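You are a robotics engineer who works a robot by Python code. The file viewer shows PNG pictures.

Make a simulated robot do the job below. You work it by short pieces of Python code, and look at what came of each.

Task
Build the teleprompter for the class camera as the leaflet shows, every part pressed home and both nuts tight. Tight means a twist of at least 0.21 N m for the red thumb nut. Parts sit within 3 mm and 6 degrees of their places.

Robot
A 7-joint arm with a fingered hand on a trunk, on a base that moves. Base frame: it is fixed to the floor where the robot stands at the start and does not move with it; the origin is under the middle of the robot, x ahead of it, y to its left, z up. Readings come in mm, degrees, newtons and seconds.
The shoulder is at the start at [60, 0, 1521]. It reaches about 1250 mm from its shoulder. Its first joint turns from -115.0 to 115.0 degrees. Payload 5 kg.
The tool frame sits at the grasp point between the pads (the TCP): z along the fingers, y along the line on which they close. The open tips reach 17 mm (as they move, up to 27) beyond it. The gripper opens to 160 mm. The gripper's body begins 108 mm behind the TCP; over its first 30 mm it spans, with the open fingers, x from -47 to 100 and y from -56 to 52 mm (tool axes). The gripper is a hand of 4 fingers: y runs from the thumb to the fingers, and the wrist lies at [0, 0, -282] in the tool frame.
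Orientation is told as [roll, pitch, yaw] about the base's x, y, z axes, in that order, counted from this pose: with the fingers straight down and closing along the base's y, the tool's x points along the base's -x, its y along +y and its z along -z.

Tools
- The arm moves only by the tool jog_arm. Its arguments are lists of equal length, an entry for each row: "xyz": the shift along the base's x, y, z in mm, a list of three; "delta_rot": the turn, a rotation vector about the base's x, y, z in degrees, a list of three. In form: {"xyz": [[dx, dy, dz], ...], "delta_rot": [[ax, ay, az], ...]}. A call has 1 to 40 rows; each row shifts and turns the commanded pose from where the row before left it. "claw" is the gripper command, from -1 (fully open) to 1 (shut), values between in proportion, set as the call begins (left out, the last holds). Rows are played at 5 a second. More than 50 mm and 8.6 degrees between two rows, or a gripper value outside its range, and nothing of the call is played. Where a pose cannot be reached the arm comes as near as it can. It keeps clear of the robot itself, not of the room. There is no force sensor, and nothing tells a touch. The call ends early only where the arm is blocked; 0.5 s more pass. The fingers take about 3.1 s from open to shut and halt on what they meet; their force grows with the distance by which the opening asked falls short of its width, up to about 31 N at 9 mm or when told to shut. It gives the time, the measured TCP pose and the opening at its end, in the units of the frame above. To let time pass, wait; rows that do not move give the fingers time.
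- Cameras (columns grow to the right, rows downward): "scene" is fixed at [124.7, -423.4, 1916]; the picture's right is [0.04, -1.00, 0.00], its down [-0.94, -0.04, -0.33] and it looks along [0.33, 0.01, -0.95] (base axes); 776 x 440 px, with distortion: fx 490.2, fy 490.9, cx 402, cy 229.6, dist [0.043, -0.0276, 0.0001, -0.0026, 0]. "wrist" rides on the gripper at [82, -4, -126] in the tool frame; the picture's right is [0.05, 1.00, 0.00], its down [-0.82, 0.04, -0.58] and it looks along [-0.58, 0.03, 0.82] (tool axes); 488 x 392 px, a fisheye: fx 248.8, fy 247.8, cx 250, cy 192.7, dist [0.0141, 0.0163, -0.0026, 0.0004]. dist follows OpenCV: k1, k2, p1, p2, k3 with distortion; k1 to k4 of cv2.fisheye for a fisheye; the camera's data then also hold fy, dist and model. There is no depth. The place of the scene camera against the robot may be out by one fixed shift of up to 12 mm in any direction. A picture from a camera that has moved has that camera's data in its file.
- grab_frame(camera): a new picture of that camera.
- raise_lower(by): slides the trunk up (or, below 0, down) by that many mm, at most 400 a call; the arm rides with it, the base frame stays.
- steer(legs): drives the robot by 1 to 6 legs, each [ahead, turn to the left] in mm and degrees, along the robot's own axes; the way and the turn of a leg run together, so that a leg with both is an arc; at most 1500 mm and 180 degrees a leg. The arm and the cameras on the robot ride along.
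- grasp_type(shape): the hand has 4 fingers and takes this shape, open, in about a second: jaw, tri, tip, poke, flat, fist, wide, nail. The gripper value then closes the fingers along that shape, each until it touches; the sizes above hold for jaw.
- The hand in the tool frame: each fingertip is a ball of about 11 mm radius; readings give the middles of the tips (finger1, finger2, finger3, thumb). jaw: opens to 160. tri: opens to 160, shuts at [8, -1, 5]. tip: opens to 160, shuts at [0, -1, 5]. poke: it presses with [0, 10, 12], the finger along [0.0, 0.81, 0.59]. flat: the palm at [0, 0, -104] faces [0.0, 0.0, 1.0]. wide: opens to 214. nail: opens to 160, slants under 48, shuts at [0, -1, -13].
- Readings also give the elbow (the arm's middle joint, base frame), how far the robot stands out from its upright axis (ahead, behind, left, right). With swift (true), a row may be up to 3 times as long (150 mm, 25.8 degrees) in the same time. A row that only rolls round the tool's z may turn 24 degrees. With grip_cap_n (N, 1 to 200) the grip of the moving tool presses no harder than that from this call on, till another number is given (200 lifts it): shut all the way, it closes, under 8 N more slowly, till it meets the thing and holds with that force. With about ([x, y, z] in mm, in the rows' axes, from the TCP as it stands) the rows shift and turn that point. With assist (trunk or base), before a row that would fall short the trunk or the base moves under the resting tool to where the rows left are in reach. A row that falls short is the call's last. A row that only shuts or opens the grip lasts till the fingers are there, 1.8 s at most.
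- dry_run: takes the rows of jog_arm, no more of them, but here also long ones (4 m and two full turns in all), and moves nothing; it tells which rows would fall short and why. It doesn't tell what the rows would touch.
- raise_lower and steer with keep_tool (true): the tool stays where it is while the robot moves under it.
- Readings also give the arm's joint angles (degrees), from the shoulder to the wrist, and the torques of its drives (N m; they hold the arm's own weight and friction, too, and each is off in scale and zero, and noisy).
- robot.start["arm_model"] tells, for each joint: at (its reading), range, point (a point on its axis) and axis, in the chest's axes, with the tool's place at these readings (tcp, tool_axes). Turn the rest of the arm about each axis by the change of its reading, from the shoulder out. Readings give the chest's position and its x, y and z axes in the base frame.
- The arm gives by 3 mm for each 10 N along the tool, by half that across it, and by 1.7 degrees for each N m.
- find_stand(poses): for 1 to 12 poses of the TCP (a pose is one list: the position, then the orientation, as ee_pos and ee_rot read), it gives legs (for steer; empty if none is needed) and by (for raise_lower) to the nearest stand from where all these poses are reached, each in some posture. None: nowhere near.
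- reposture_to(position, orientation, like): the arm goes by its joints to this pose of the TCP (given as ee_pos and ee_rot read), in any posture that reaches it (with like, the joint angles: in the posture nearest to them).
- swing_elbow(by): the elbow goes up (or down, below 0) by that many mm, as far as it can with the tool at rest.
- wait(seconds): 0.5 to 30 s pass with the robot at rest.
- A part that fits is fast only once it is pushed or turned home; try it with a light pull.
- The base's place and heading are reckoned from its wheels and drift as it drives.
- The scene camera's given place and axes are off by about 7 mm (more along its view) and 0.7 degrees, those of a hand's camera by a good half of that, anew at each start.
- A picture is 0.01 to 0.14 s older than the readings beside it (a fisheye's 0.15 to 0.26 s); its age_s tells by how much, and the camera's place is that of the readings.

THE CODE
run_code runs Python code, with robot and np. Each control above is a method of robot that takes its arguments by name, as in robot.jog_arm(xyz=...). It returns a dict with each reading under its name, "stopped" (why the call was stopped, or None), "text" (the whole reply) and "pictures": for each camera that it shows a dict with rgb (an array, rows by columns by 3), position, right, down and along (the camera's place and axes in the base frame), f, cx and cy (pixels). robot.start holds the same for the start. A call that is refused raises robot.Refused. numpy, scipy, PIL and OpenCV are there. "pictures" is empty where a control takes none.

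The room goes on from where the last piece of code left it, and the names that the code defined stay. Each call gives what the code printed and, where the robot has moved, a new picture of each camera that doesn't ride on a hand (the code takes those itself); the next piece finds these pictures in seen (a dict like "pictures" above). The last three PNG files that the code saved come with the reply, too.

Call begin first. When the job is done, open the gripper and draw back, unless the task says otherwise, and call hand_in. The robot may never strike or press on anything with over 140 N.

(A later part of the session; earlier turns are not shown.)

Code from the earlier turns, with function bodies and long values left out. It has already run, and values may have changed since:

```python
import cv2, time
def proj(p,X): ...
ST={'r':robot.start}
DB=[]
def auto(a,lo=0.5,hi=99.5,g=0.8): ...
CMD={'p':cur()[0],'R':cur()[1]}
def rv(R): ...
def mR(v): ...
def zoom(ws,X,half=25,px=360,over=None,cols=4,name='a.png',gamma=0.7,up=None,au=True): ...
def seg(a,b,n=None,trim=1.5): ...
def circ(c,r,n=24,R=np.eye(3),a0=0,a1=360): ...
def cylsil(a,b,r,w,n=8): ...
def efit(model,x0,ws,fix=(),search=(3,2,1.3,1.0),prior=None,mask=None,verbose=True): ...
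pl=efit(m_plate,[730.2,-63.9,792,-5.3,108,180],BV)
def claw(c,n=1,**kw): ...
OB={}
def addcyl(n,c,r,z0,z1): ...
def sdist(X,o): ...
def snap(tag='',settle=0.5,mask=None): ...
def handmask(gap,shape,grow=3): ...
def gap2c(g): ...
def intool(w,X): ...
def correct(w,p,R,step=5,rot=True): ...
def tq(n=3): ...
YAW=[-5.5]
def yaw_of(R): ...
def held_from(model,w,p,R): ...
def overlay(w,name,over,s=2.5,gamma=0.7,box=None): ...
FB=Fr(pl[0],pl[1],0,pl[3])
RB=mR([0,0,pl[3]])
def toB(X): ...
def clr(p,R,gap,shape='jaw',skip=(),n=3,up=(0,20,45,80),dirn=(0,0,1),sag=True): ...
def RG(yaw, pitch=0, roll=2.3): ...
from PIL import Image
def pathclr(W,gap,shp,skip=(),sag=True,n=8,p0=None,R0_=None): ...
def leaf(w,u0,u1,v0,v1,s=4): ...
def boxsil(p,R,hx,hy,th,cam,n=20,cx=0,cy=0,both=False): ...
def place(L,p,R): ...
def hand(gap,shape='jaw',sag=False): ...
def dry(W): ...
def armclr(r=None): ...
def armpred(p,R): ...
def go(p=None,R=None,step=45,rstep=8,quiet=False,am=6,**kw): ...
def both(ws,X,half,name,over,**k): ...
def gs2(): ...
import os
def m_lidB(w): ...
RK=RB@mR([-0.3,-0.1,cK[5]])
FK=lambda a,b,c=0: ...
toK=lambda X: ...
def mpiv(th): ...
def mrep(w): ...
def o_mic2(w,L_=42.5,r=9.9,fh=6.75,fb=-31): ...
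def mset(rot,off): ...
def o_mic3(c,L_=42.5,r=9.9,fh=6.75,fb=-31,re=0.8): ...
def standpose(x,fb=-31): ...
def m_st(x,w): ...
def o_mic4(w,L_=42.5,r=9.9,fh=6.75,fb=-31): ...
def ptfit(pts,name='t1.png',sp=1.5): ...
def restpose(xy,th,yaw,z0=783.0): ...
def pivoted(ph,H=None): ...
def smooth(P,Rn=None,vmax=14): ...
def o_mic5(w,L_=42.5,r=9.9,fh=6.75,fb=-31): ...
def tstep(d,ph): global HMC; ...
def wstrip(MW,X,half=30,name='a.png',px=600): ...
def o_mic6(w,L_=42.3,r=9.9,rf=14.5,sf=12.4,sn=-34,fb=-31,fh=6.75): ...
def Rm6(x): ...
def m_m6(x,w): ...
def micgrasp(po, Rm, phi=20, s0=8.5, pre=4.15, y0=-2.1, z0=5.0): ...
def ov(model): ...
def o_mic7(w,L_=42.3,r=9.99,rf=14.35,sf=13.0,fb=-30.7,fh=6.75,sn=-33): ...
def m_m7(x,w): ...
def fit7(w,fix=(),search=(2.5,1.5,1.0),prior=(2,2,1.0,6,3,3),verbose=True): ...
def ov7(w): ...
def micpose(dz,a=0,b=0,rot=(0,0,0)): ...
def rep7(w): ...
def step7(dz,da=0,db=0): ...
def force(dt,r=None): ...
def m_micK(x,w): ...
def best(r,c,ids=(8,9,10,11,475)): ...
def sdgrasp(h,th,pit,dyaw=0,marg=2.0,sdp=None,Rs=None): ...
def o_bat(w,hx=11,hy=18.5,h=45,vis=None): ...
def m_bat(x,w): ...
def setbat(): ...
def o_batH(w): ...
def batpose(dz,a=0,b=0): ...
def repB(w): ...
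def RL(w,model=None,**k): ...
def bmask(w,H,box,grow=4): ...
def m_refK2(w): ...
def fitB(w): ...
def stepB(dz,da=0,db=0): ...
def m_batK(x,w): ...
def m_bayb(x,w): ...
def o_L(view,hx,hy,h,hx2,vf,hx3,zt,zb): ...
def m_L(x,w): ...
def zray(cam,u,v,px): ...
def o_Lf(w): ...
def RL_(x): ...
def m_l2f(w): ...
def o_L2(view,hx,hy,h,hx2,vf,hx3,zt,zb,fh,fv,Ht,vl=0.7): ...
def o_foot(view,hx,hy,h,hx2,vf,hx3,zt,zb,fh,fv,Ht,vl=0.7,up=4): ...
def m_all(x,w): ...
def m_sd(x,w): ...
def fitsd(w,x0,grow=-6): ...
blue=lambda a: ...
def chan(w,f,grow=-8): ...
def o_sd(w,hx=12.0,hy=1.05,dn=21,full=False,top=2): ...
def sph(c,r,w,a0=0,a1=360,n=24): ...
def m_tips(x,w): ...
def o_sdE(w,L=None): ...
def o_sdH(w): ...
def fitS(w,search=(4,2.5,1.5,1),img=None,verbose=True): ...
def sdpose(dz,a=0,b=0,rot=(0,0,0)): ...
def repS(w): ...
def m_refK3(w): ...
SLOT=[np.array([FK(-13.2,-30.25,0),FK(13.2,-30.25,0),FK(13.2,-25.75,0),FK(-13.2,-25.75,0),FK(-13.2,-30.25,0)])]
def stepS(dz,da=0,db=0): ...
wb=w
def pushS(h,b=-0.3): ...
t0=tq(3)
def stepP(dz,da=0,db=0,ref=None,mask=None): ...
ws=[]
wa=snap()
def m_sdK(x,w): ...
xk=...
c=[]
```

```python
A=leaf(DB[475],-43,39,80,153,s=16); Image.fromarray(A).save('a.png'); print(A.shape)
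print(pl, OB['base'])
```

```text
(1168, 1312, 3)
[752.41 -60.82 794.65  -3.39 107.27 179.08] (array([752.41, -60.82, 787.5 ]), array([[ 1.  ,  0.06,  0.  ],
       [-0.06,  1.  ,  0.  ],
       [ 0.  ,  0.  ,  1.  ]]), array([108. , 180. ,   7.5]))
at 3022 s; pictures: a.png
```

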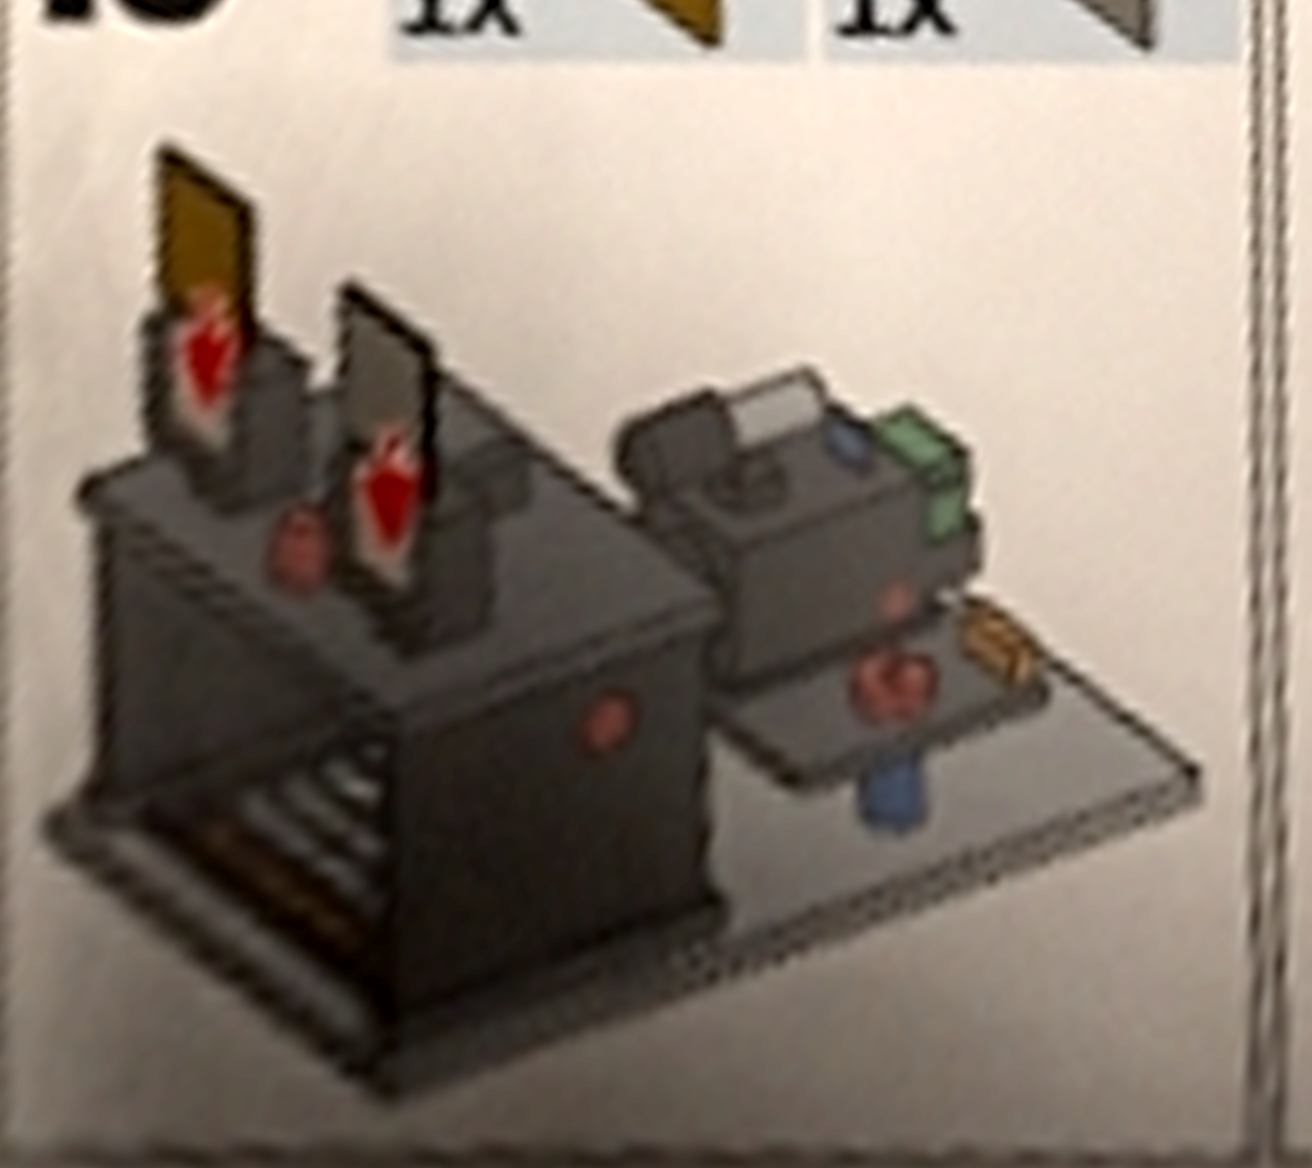

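```python
P3=np.array([[-107.3,-179.1,794.65],[-107.3,179.1,794.65],[107.3,179.1,794.65],[98.5,172.2,938.8],[-98.5,172.2,938.8],[-98.5,22.9,938.8],[-28.4,-29.6,903.85],[-28.4,-114.4,903.85]])
U=np.array([[1196,771],[390,1068],[50,822],[84,487],[397,708],[718,590],[735,541],[918,476]],float)
Am=np.linalg.lstsq(np.c_[P3,np.ones(8)],U,rcond=None)[0]; print(Am,np.c_[P3,np.ones(8)]@Am-U)
pa_=lambda P:np.c_[np.array(P,float),np.ones(len(P))]@Am
def drawA(im,P,col,closed=True,s=3,o=(600,340)): cv2.polylines(im,[np.round((pa_(P)-o)*s*16).astype(np.int32)],closed,col,1,cv2.LINE_AA,4)
crop=cv2.resize(auto(A[340:620,600:1020],g=0.6),None,fx=3,fy=3,interpolation=cv2.INTER_CUBIC); im=np.ascontiguousarray(crop.copy())
zt=903.85
drawA(im,[[-28.4,-29.6,zt],[-28.4,-114.4,zt],[29.4,-114.4,zt],[29.4,-29.6,zt]],(255,255,0))
drawA(im,[[-11.5,-99,zt],[-11.5,-99,zt+16],[12.5,-99,zt+16],[12.5,-99,zt]],(0,255,0))
drawA(im,[[-11.5,-101,zt+16],[12.5,-101,zt+16]],(0,255,0))
drawA(im,[[-18.5,-117.5,zt-4],[-18.5,-139.5,zt-4],[19.5,-139.5,zt-4],[19.5,-117.5,zt-4]],(255,0,0))
t=np.linspace(0,2*np.pi,30); drawA(im,np.c_[0.5+10*np.cos(t),np.full(30,-84.1),zt+30.7+10*np.sin(t)],(255,0,255))
Image.fromarray(np.vstack([crop,im])).save('a.png')
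```

```text
[[  -1.58   -1.14]
 [  -2.23    0.83]
 [  -0.01   -2.37]
 [ 628.05 2678.05]] [[-4.44 -0.62]
 [ 1.63 -0.61]
 [ 2.61  0.27]
 [-3.16 -1.75]
 [-4.95  2.27]
 [ 7.47 -3.52]
 [-2.77  4.64]
 [ 3.61 -0.68]]
at 3022 s; pictures: a.png
```

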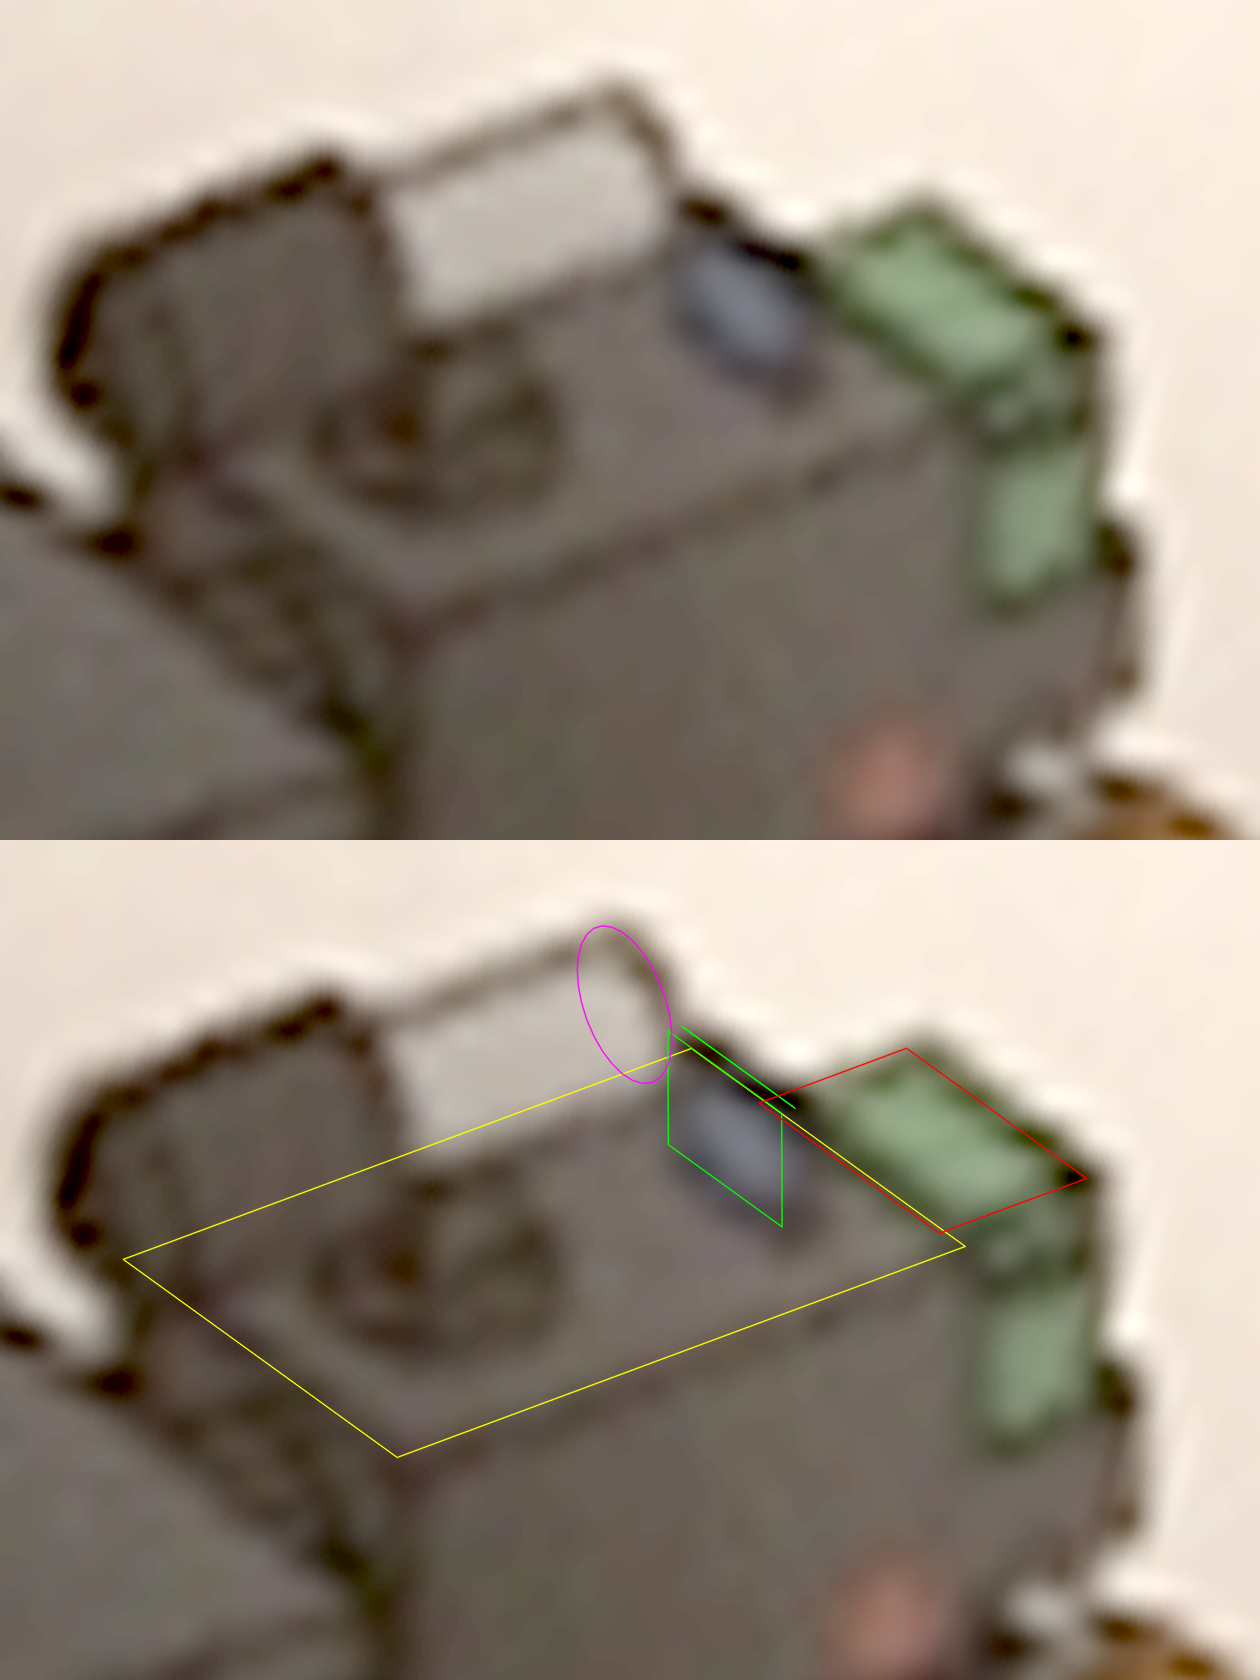

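```python
OB.pop('sd'); OB['sdB']=(FK(0,-28,8),RK.copy(),np.array([12.,1.1,8])); print(OB['cap'],OB['peg1'],OB['peg2'])
c0=np.array([368,-505,800.])
V=[(np.array([700,-260,985.]),RG(-273,0,0)),(np.array([560,-400,960.]),RG(-273,0,0)),(np.array([380,-520,930.]),RG(-276,-25,0)),(np.array([370,-490,850.]),RG(-276,-30,0)),(np.array([365,-505,900.]),RG(-230,-20,0)),(np.array([352,-505,858.]),RG(-186,-30,0)),(np.array([365,-505,900.]),RG(-140,-20,0)),(np.array([368,-520,868.]),RG(-96,-25,0))]
claw(gap2c(130),3)
print(pathclr(V,130,'tip'),dry(V),[armpred(*v) for v in V])
```

```text
(array([ 369. , -504. ,  798.5]), None, array([11. , 13.5])) (array([ 382. , -497. ,  792.5]), None, array([3.5, 7.5])) (array([ 385. , -461. ,  792.5]), None, array([3.5, 7.5]))
[(64.4, 'micB'), (99.6, 'batB'), (104.9, 'cap'), (49.5, 'table'), (52.9, 'ghold'), (21.9, 'ghold'), (29.4, 'ghold'), (55.7, 'table')] every row is in reach
fingertips at the last pose, as now bent (base frame): [[494.0, -499.0, 866.0], [443.0, -529.0, 861.0], [491.0, -552.0, 893.0], [291.0, -513.0, 863.0]] [(67.9, 'shelf'), (167.2, 'shelf'), (197.3, 'rwall'), (204.2, 'rwall'), (263.0, 'rwall'), (250.9, 'shelf'), (284.5, 'shelf'), (329.3, 'shelf')]
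at 3024 s; pictures: scene
```

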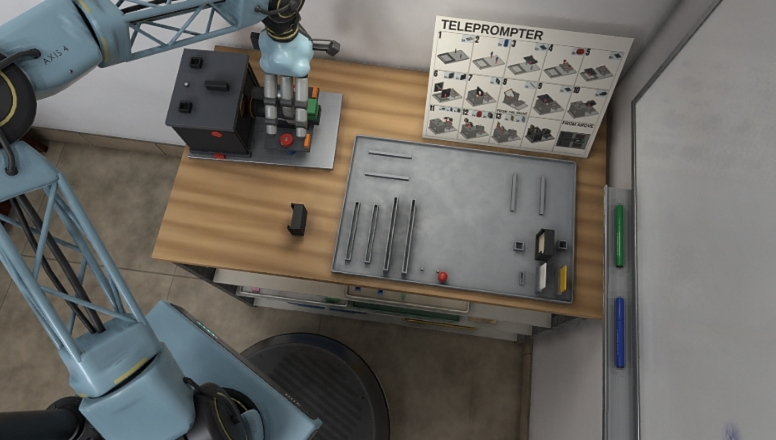

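```python
CV=[]
for i,(p,R) in enumerate(V):
    go(p,R,step=28,rstep=6,quiet=True)
    if ST['r']['stopped']: print('stop'); break
    if i in(3,5,7): CV.append(snap())
YAW[0]=-96
zoom(CV,c0,half=30,px=560,name='a.png',up=[0,0,1],gamma=0.55)
print(ST['r']['joint angles'])
```

```text
[-27.8, 35.6, -37.0, 135.1, -15.1, 2.1, -15.9]
at 3040 s; pictures: scene, a.png
```

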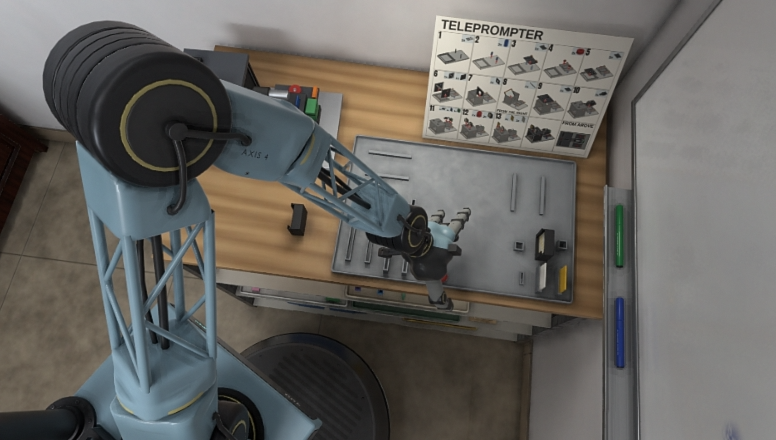

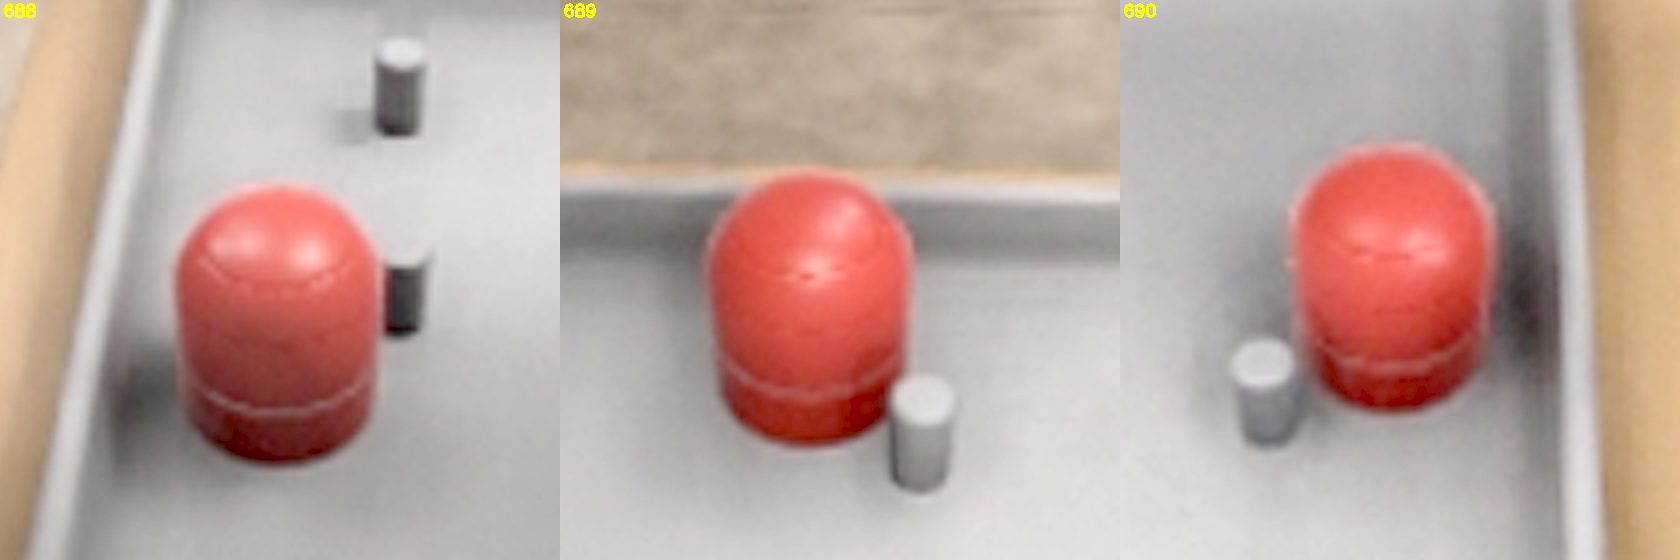

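```python
def o_cap(w,r=10.7,hs=17,rs=10.7,hc=17,lo=1.5):
    c=w['position']; ang=np.degrees(np.arctan2(c[1],c[0]))
    L=cylsil([0,0,lo],[0,0,hc-1],r,w,10)+[circ([0,0,0],r,16,np.eye(3),ang-70,ang+70)]
    C=np.array([0,0,hs]); d=C-c; D=np.linalg.norm(d); d/=D; e1=np.cross(d,[0,0,1.]); e1/=np.linalg.norm(e1); e2=np.cross(e1,d)
    t=np.radians(np.linspace(25,155,16)); cc=C-d*rs*rs/D; rr=rs*np.sqrt(1-rs*rs/D/D)
    L.append((cc+rr*(np.cos(t)[:,None]*e1+np.sin(t)[:,None]*e2),-np.sin(t)[:,None]*e1+np.cos(t)[:,None]*e2))
    return L
def m_cap(x,w):
    R=mR([x[3],x[4],0]); return place(o_cap({'position':R.T@(w['position']-x[:3])},x[5],x[6],x[7],x[6]),x[:3],R)
def m_capo(x,w):
    i=[v['id'] for v in CV].index(w['id']); y=x[:8].copy(); y[:3]+=x[8+3*i:11+3*i]; return m_cap(y,w)
xc=efit(m_capo,np.r_[368,-505,785.5,0,0,10.7,17,10.7,np.zeros(9)],CV,fix=(3,4),search=(5,3,2,1.2,1),prior=[5]*8+[0.7]*9)
ims=[]
for w in CV:
    zoom([w],c0,half=30,px=560,name='t1.png',up=[0,0,1],gamma=0.55,over=ov(m_capo(xc,w))); ims.append(np.array(Image.open('t1.png')))
os.remove('t1.png'); Image.fromarray(np.hstack(ims)).save('a.png')
def m_peg(x,w):
    c=w['position']-x[:3]; ang=np.degrees(np.arctan2(c[1],c[0]))
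    return cylsil([x[0],x[1],787],[x[0],x[1],x[2]-1],x[3],w,6)+[circ(x[:3],x[3],10,np.eye(3),ang+110,ang+250)]
xp=efit(m_peg,[383,-496,797,3],CV[1:],search=(4,2.5,1.5,1))
```

```text
[ 368.11 -508.4   785.25    0.      0.     10.6    14.45   11.82   -0.4     0.01    0.41    0.2     0.07   -0.02    0.13   -0.12   -0.38] mad 0.14 n 167 sd [0.53 0.45 0.77 0.06 0.42 0.25 0.54 0.6  0.65 0.59 0.45 0.56 0.52 0.64 0.68]
[ 383.09 -497.38  797.61    2.92] mad 0.21 n 43 sd [0.09 0.07 0.2  0.07]
at 3040 s; pictures: a.png
```

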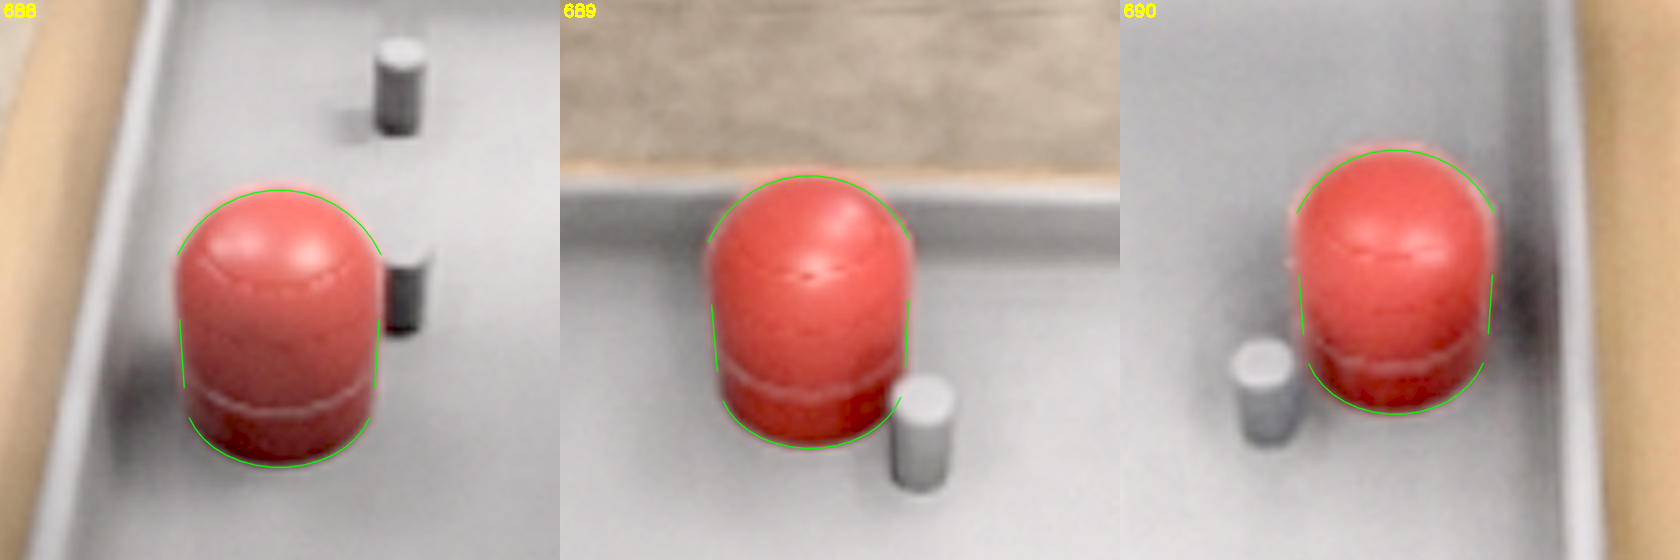

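```python
xc=xc[:8].copy(); addcyl('cap',xc[:2],10.6,785,811.6); addcyl('peg1',xp[:2],3,785,797.6); print(OB['cap'])
for yaw in (-170,-175,-180,-186):
    Rg=RG(yaw,0,1.8); pg=xc[:3]+[0,0,14.3]-Rg@[0.27,0.5,5]
    print(yaw,clr(pg,Rg,31,'tip',skip=('cap',),n=5))
Rl=RB@RG(-90,0,1.8); plid=np.r_[FB(0,142.2)[:2],938.8+14.3]-Rl@[0.27,0.5,5]
print(clr(plid,Rl,31,'tip',n=5),armpred(plid+[0,0,30],Rl))
```

```text
(array([ 368.11, -508.4 ,  798.3 ]), None, array([10.6, 13.3]))
-170 [(-1.6, 'rim2'), (2.7, 'table'), (11.5, 'peg1'), (12.6, 'peg2'), (23.6, 'ghold')]
-175 [(-1.0, 'rim2'), (2.7, 'table'), (9.9, 'peg1'), (10.2, 'peg2'), (21.9, 'ghold')]
-180 [(-3.5, 'rim2'), (2.7, 'table'), (7.9, 'peg2'), (8.3, 'peg1'), (21.1, 'ghold')]
-186 [(-1.4, 'rim2'), (2.7, 'table'), (5.6, 'peg2'), (6.4, 'peg1'), (20.8, 'ghold')]
[(2.4, 'lidB'), (4.9, 'sockN'), (7.6, 'sockF'), (11.0, 'pegB'), (11.1, 'blueB')] (60.7, 'shelf')
at 3040 s; pictures: none, as the robot has not moved
```

```python
def parts(p,R,gap,shape,sag,keys):
    S=hand(gap,shape,sag); X=p+S[:,:3]@R.T; out={}
    grp={'thumb':(np.abs(S[:,0])<10)&(S[:,1]<0),'fing':(np.abs(S[:,0])<10)&(S[:,1]>0),'idle+':(S[:,0]>20)&(S[:,1]>0),'idle-':(S[:,0]<-20)&(S[:,1]>0)}
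    for g,m in grp.items():
        m=m&(S[:,2]>-100); out[g]=min((round(float((sdist(X[m],OB[k])-S[m,3]).min()),1),k) for k in keys)
    return out
print(mR([0,0,6.4])@(OB['rim2'][0]-xc[:3]))
for yaw in (-165,-170,-173,-176,-180,-186,-195,-200,-205):
  for roll in (1.8,):
    Rg=RG(yaw,0,roll); pg=xc[:3]+[0,0,14.3]-Rg@[0.27,0.5,5]
    print(yaw,parts(pg,Rg,29,'tip',True,['rim2','peg1','peg2','ghold']),parts(pg,Rg,29,'tip',False,['rim2'])['idle-'])
```

```text
[-20.89 -19.71   2.75]
-165 {'thumb': (-3.4, 'rim2'), 'fing': (15.7, 'rim2'), 'idle+': (69.2, 'rim2'), 'idle-': (14.1, 'rim2')} (30.3, 'rim2')
-170 {'thumb': (-1.3, 'rim2'), 'fing': (13.7, 'rim2'), 'idle+': (62.3, 'rim2'), 'idle-': (6.0, 'rim2')} (22.2, 'rim2')
-173 {'thumb': (-0.0, 'rim2'), 'fing': (12.5, 'rim2'), 'idle+': (57.9, 'rim2'), 'idle-': (1.6, 'rim2')} (18.2, 'rim2')
-176 {'thumb': (1.3, 'rim2'), 'fing': (11.3, 'rim2'), 'idle+': (53.4, 'rim2'), 'idle-': (-2.0, 'rim2')} (15.2, 'rim2')
-180 {'thumb': (3.2, 'rim2'), 'fing': (9.6, 'rim2'), 'idle+': (47.2, 'rim2'), 'idle-': (-3.5, 'rim2')} (13.4, 'rim2')
-186 {'thumb': (5.7, 'peg1'), 'fing': (7.1, 'rim2'), 'idle+': (37.6, 'rim2'), 'idle-': (-1.4, 'rim2')} (14.0, 'rim2')
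-195 {'thumb': (2.8, 'peg1'), 'fing': (3.4, 'rim2'), 'idle+': (22.8, 'rim2'), 'idle-': (10.7, 'rim2')} (23.3, 'rim2')
-200 {'thumb': (1.2, 'peg1'), 'fing': (1.4, 'rim2'), 'idle+': (14.4, 'rim2'), 'idle-': (17.9, 'rim2')} (30.8, 'rim2')
-205 {'thumb': (-0.3, 'peg1'), 'fing': (-0.6, 'rim2'), 'idle+': (6.4, 'rim2'), 'idle-': (24.9, 'rim2')} (38.7, 'rim2')
at 3040 s; pictures: none, as the robot has not moved
```

```python
Rg=RG(-191,0,1.8); HP=14.3; PINT=np.array([0.27,0.5,5.0]); pg=xc[:3]+[0,0,HP]-Rg@PINT
go(pg+[0,0,90],RG(-140,0,0),quiet=True); claw(gap2c(31),3); go(pg+[0,0,70],Rg,quiet=True); YAW[0]=-191
go(pg+[0,0,30],step=15,quiet=True); w=snap(); FIXC=(2,3,4,5,6,7)
x=efit(m_cap,xc,[w],fix=FIXC,search=(4,2.5,1.5,1),mask=handmask(w['gap'],'tip',-5))
pg=x[:3]+[0,0,HP]-Rg@PINT; correct(w,pg+[0,0,8],Rg,step=6); w=snap(); x=efit(m_cap,x,[w],fix=FIXC,search=(4,2.5,1.5,1),mask=handmask(w['gap'],'tip',-8))
print(intool(w,x[:3]+[0,0,HP]),w['tp']-w['cmd_p'])
both([w],x[:3]+[0,0,14],35,'a.png',ov(m_cap(x,w)),up=[0,0,1]); os.remove('t1.png'); os.remove('t2.png')
```

```text
[ 367.37 -508.47  785.25    0.      0.     10.6    14.45   11.82] mad 0.11 n 49 sd [0.07 0.05]
[ 367.77 -507.63  785.25    0.      0.     10.6    14.45   11.82] mad 0.20 n 48 sd [0.1  0.07]
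[-0.08  1.23 15.11] [ 0.36  2.2  -0.35]
at 3051 s; pictures: scene, a.png
```

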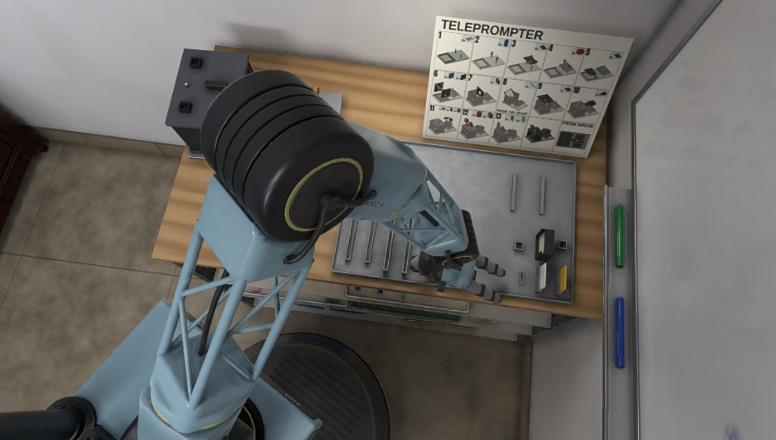

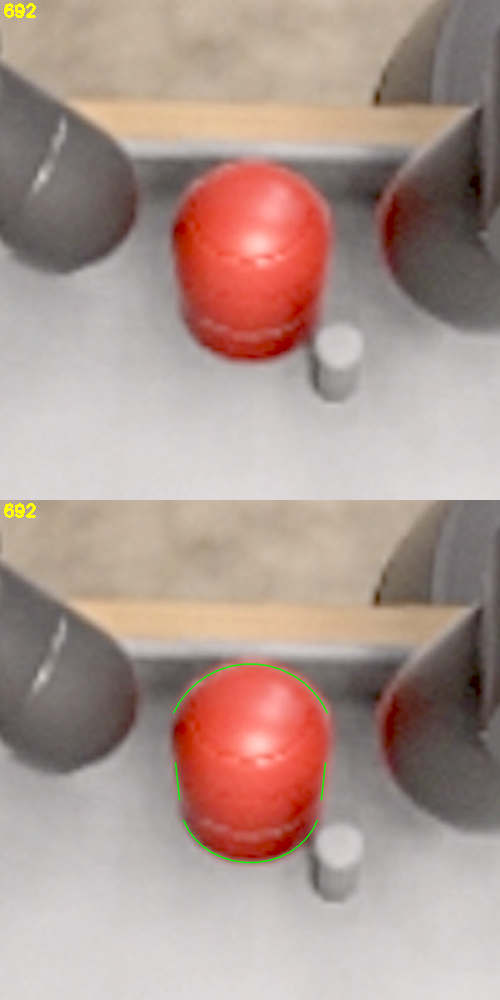

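```python
go(CMD['p']+w['tR']@[-0.2,0.5,0]+[0,0,-6],step=3,quiet=True); t0=tq(3)
for i in range(6):
    go(CMD['p']+[0,0,-1.3],step=1.5,quiet=True); t=tq(3); w=snap(settle=0); F=force(t-t0); print('cmd %.1f'%CMD['p'][2],'lag',np.array(ST['r']['ee_pos'])-CMD['p'],w['tp']-CMD['p'],'F',F,'pinch h %.1f'%((w['tp']+w['tR']@PINT)[2]-785.25))
    if F[2]<-3.5: break
x=efit(m_cap,x,[w],fix=FIXC,search=(3,2,1.5,1),mask=handmask(w['gap'],'tip',-8)); print(intool(w,x[:3]+[0,0,13]),w['tips'].ravel())
both([w],x[:3]+[0,0,14],35,'a.png',ov(m_cap(x,w)),up=[0,0,1]); os.remove('t1.png'); os.remove('t2.png')
```

```text
cmd 807.7 lag [ 0.81  0.01 -1.48] [ 0.29  1.24 -1.37] F [ 0.67 -0.25 -0.98] pinch h 16.1
cmd 806.4 lag [ 0.71 -0.19 -1.08] [-0.17  1.35 -1.49] F [ 0.33 -0.87 -2.41] pinch h 14.7
cmd 805.1 lag [ 0.21  0.81 -0.78] [-0.1   1.71 -0.42] F [-0.33  0.14 -1.63] pinch h 14.4
cmd 803.8 lag [0.31 0.61 0.12] [ 0.18  1.28 -0.12] F [ 0.83  0.43 -5.21] pinch h 13.4
[ 368.13 -507.83  785.25    0.      0.     10.6    14.45   11.82] mad 0.23 n 48 sd [0.07 0.08]
[0.55 0.26 5.42] [ 30.  122.8 -13.5   0.3  26.2   6.3 -30.1 125.3 -15.    0.5 -28.2   4.1]
at 3061 s; pictures: scene, a.png
```

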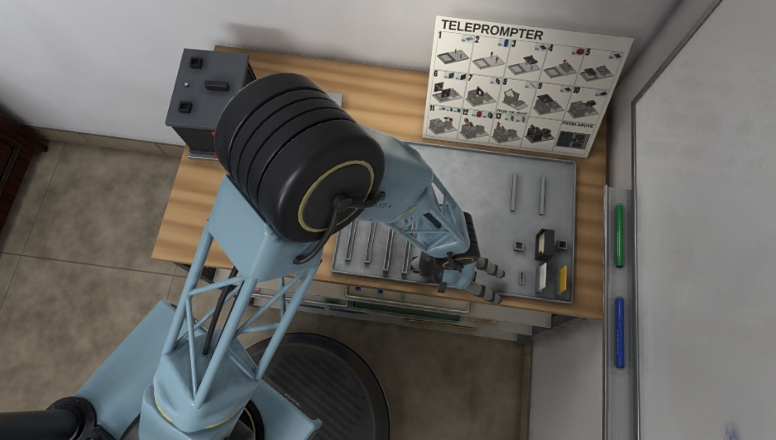

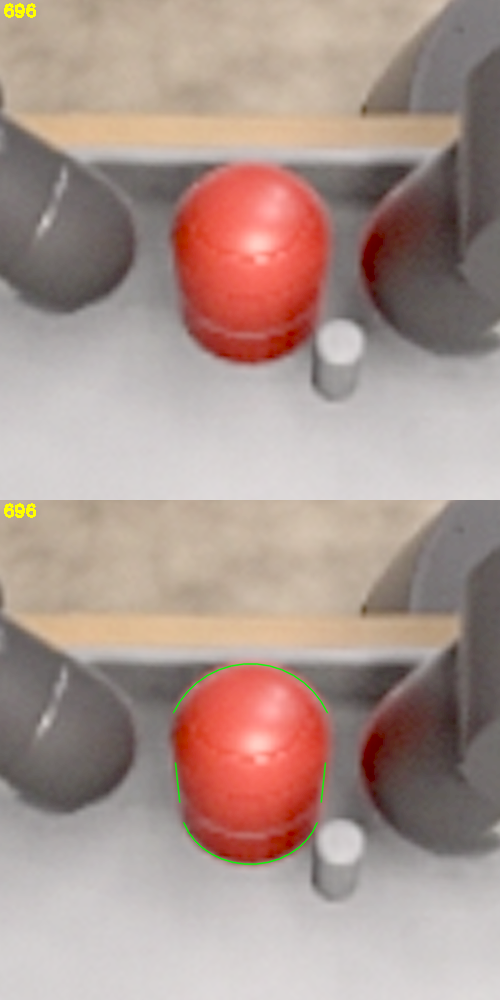

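```python
go(CMD['p']+[0,0,1.7]+w['tR']@[0.2,-0.1,0],step=1.5,quiet=True); robot.wait(seconds=0.5)
claw(1,1,grip_cap_n=4); claw(1,2); claw(1,2,grip_cap_n=8); wg=snap(); print(wg['gap'],wg['tips'].ravel())
def o_capH(w):
    L=o_cap(w,10.6,14.45,11.82,14.45)
    ang=np.degrees(np.arctan2(w['position'][1],w['position'][0]))
    P,T=L[3]; return [circ([0,0,0],10.6,16,np.eye(3),ang-55,ang+55),(P[3:-3],T[3:-3])]
def m_capH(x,w): R=mR([x[3],x[4],0]); return place(o_capH({'position':R.T@(w['position']-x[:3])}),x[:3],R)
xg=efit(m_capH,x[:5],[wg],fix=(2,3,4),mask=False); HC=held_from(o_capH,wg,xg[:3],np.eye(3)); HC.R0=HC.R.copy(); print(HC.p,intool(wg,xg[:3]+[0,0,14.5]))
go(CMD['p']+[0,0,6],step=2,quiet=True); w1=snap(); robot.wait(seconds=4); w2=snap()
ims=[]
for w in (wg,w1,w2):
    zoom([w],w['tp']+w['tR']@[0,0,8],half=28,px=540,name='t1.png',up=[0,0,1],gamma=0.55,over=[(c[0],(0,255,0)) for c in HC.over(w)]); ims.append(np.array(Image.open('t1.png')))
os.remove('t1.png'); Image.fromarray(np.hstack(ims)).save('a.png')
```

```text
17.4 [ 29.9  94.9   4.4  -0.2  16.7   6.  -29.9  94.7   4.3  -0.2 -22.2   3.9]
[ 368.75 -505.54  785.25    0.      0.  ] mad 0.12 n 25 sd [0.06 0.11]
[-0.02 -0.89 18.59] [ 0.01 -0.52  4.09]
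at 3072 s; pictures: scene, a.png
```

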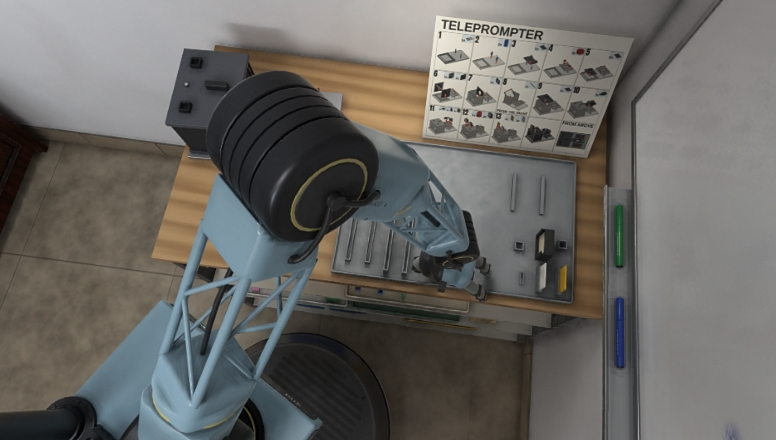

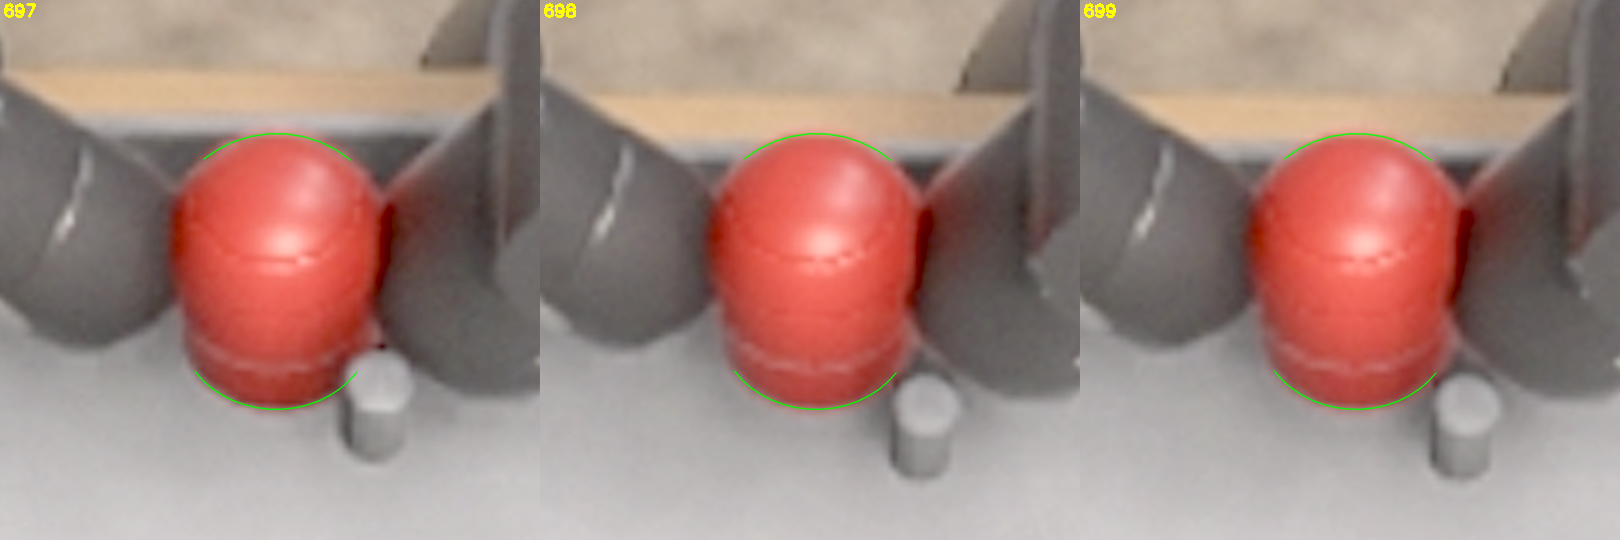

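```python
go(CMD['p']+[0,0,25],step=6,quiet=True); go(CMD['p']+[15,0,70],step=15,quiet=True)
Rcap=mR([0,0,(-90+pl[3])-(-191)])
PEG=np.array([0,142.2])
def cappose(dz,a=0,b=0): return FB(PEG[0]+a,PEG[1]+b,938.8+dz),Rcap
pT,RT_=HC.toolpose(*cappose(28)); print(pT,yaw_of(RT_))
W=[(np.array([450,-380,985.]),mR([0,0,-50])@RT_),(np.array([540,-100,995.]),RT_),(np.array([620,88,995.]),RT_),(pT,RT_)]
print(pathclr(W,18,'tip'),dry(W),[armpred(*v) for v in W])
```

```text
[761.22  81.08 985.4 ] -93.72639198325886
[(88.1, 'ghold'), (61.6, 'lidB'), (33.5, 'sockN'), (21.9, 'handleB')] every row is in reach
fingertips at the last pose, as now bent (base frame): [[858.0, 106.0, 982.0], [781.0, 81.0, 978.0], [856.0, 46.0, 982.0], [741.0, 83.0, 979.0]] [(249.0, 'shelf'), (194.2, 'shelf'), (145.6, 'shelf'), (61.0, 'shelf')]
at 3075 s; pictures: scene
```

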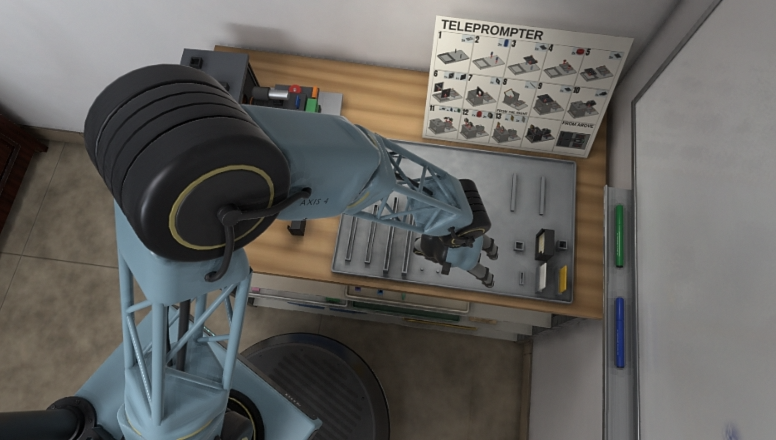

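```python
for p,R in W:
    go(p,R,step=28 if p[0]<700 else 18,rstep=5,quiet=True); print(ST['r']['elbow'],ST['r']['joint angles'],armclr())
    if ST['r']['stopped']: print('stopped'); break
YAW[0]=-94
CBOX=((-11,11),(-11,11),(0,27))
w=snap(); RL(w,m_lidB,mask=bmask(w,HC,CBOX))
def repC(w):
    p,R=HC.world(w); print('rot',rv(R@Rcap.T),'base',toB(p)-[PEG[0],PEG[1],938.8])
repC(w)
def m_pegB(x,w):
    p=FB(x[0],x[1],x[2]); c=w['position']-p; ang=np.degrees(np.arctan2(c[1],c[0]))
    return cylsil([p[0],p[1],939.6],[p[0],p[1],x[2]-1],x[3],w,5)+[circ(p,x[3],10,np.eye(3),ang+110,ang+250),circ([p[0],p[1],938.8],x[3],10,np.eye(3),ang-70,ang+70)]
overlay(w,'a.png',ov(m_lidB(w))+ov(m_pegB([0,142.2,946.5,3.7],w))+HC.over(w),s=2.5)
```

```text
[212.0, -175.8, 1610.8] [-21.2, 16.5, -20.6, 128.5, 9.6, 34.8, 11.9] (250.1, 'shelf')
[213.9, -108.3, 1611.1] [-38.8, 15.6, -2.2, 126.2, 1.5, 36.4, 4.0] (194.4, 'shelf')
[278.5, -26.4, 1575.2] [-55.2, 25.9, -0.8, 109.7, 0.2, 42.7, 22.9] (149.3, 'shelf')
[368.7, -25.5, 1503.6] [-50.6, 38.7, -0.5, 87.6, 0.4, 51.8, 18.5] (61.9, 'shelf')
reloc [ 0.29  0.38  0.03  0.   -0.   -0.  ] mad 0.20 n 89 true-cmd [ 0.18  2.22 -0.33] [ 0.45 -0.37  0.22]
rot [ 0.45 -0.37  0.22] base [ 0.15  2.38 27.67]
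at 3085 s; pictures: scene, a.png
```

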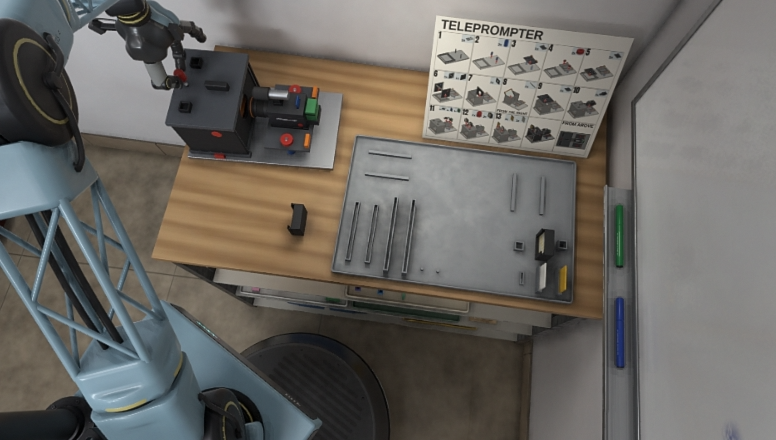

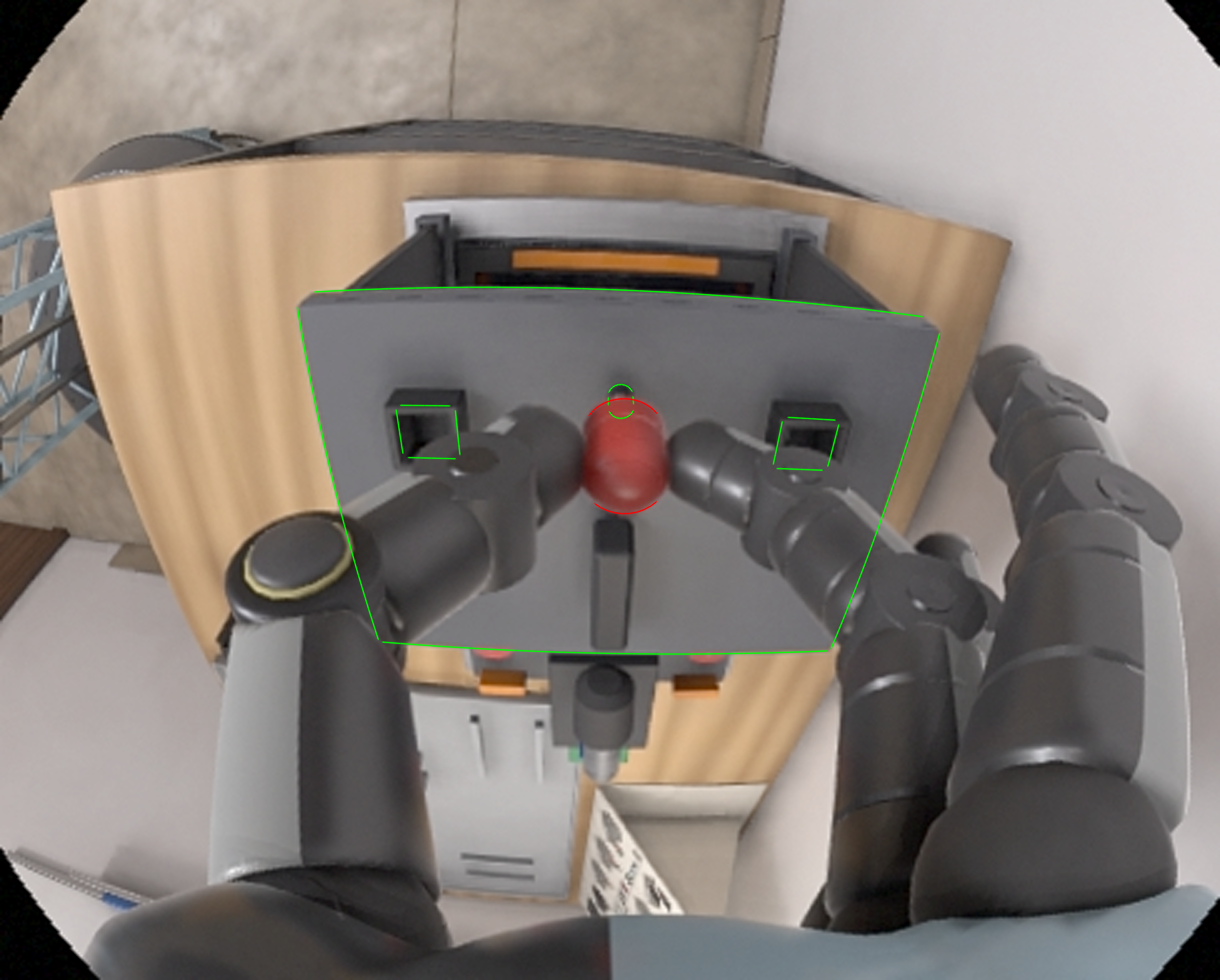

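```python
wa=w; go(CMD['p']+RB@[0,-18,-3],step=8,quiet=True); w=snap(); RL(w,m_lidB,mask=bmask(w,HC,CBOX)); wb=w
xq=efit(m_pegB,[0,142.2,946.5,3.7],[w],mask=False,search=(2.5,1.5,1))
def o_sock(w,ho=11.5,hm=9.2,h=9.5):
    c=w['position']; L=boxsil(np.array([0,0,h]),np.eye(3),ho,ho,h,c,n=6)
    return L
def m_sock(x,w):
    p=FB(x[0],x[1],938.8); return place(o_sock({'position':RB.T@(w['position']-p)},x[2],9.2,x[3]),p,RB)
xs_=[efit(m_sock,[a,133,11.5,9.5],[wa,wb],search=(2.5,1.5,1)) for a in(-57.65,57.65)]
ims=[]
for X,o in ((FB(0,142.2,943),ov(m_pegB(xq,w))),(FB(-57.65,133,944),ov(m_sock(xs_[0],w))),(FB(57.65,133,944),ov(m_sock(xs_[1],w)))):
    both([w],X,20,'t3.png',o,up=[0,0,1]); ims.append(np.array(Image.open('t3.png')))
for f in('t1.png','t2.png','t3.png'): os.remove(f)
Image.fromarray(np.hstack(ims)).save('a.png')
```

```text
reloc [-0.1   1.99 -0.74  0.    0.   -0.  ] mad 0.13 n 100 true-cmd [ 0.67  2.24 -0.12] [ 0.47 -0.31  0.22]
[  0.46 142.54 945.29   3.52] mad 0.14 n 28 sd [0.08 0.18 0.68 0.09]
[-57.43 133.03  10.31  11.17] mad 0.11 n 39 sd [0.21 0.31 0.26 1.06]
[ 63.22 127.22  16.22  -9.18] mad 0.18 n 24 sd [1.72 1.84 1.78 6.87]
at 3086 s; pictures: scene, a.png
```

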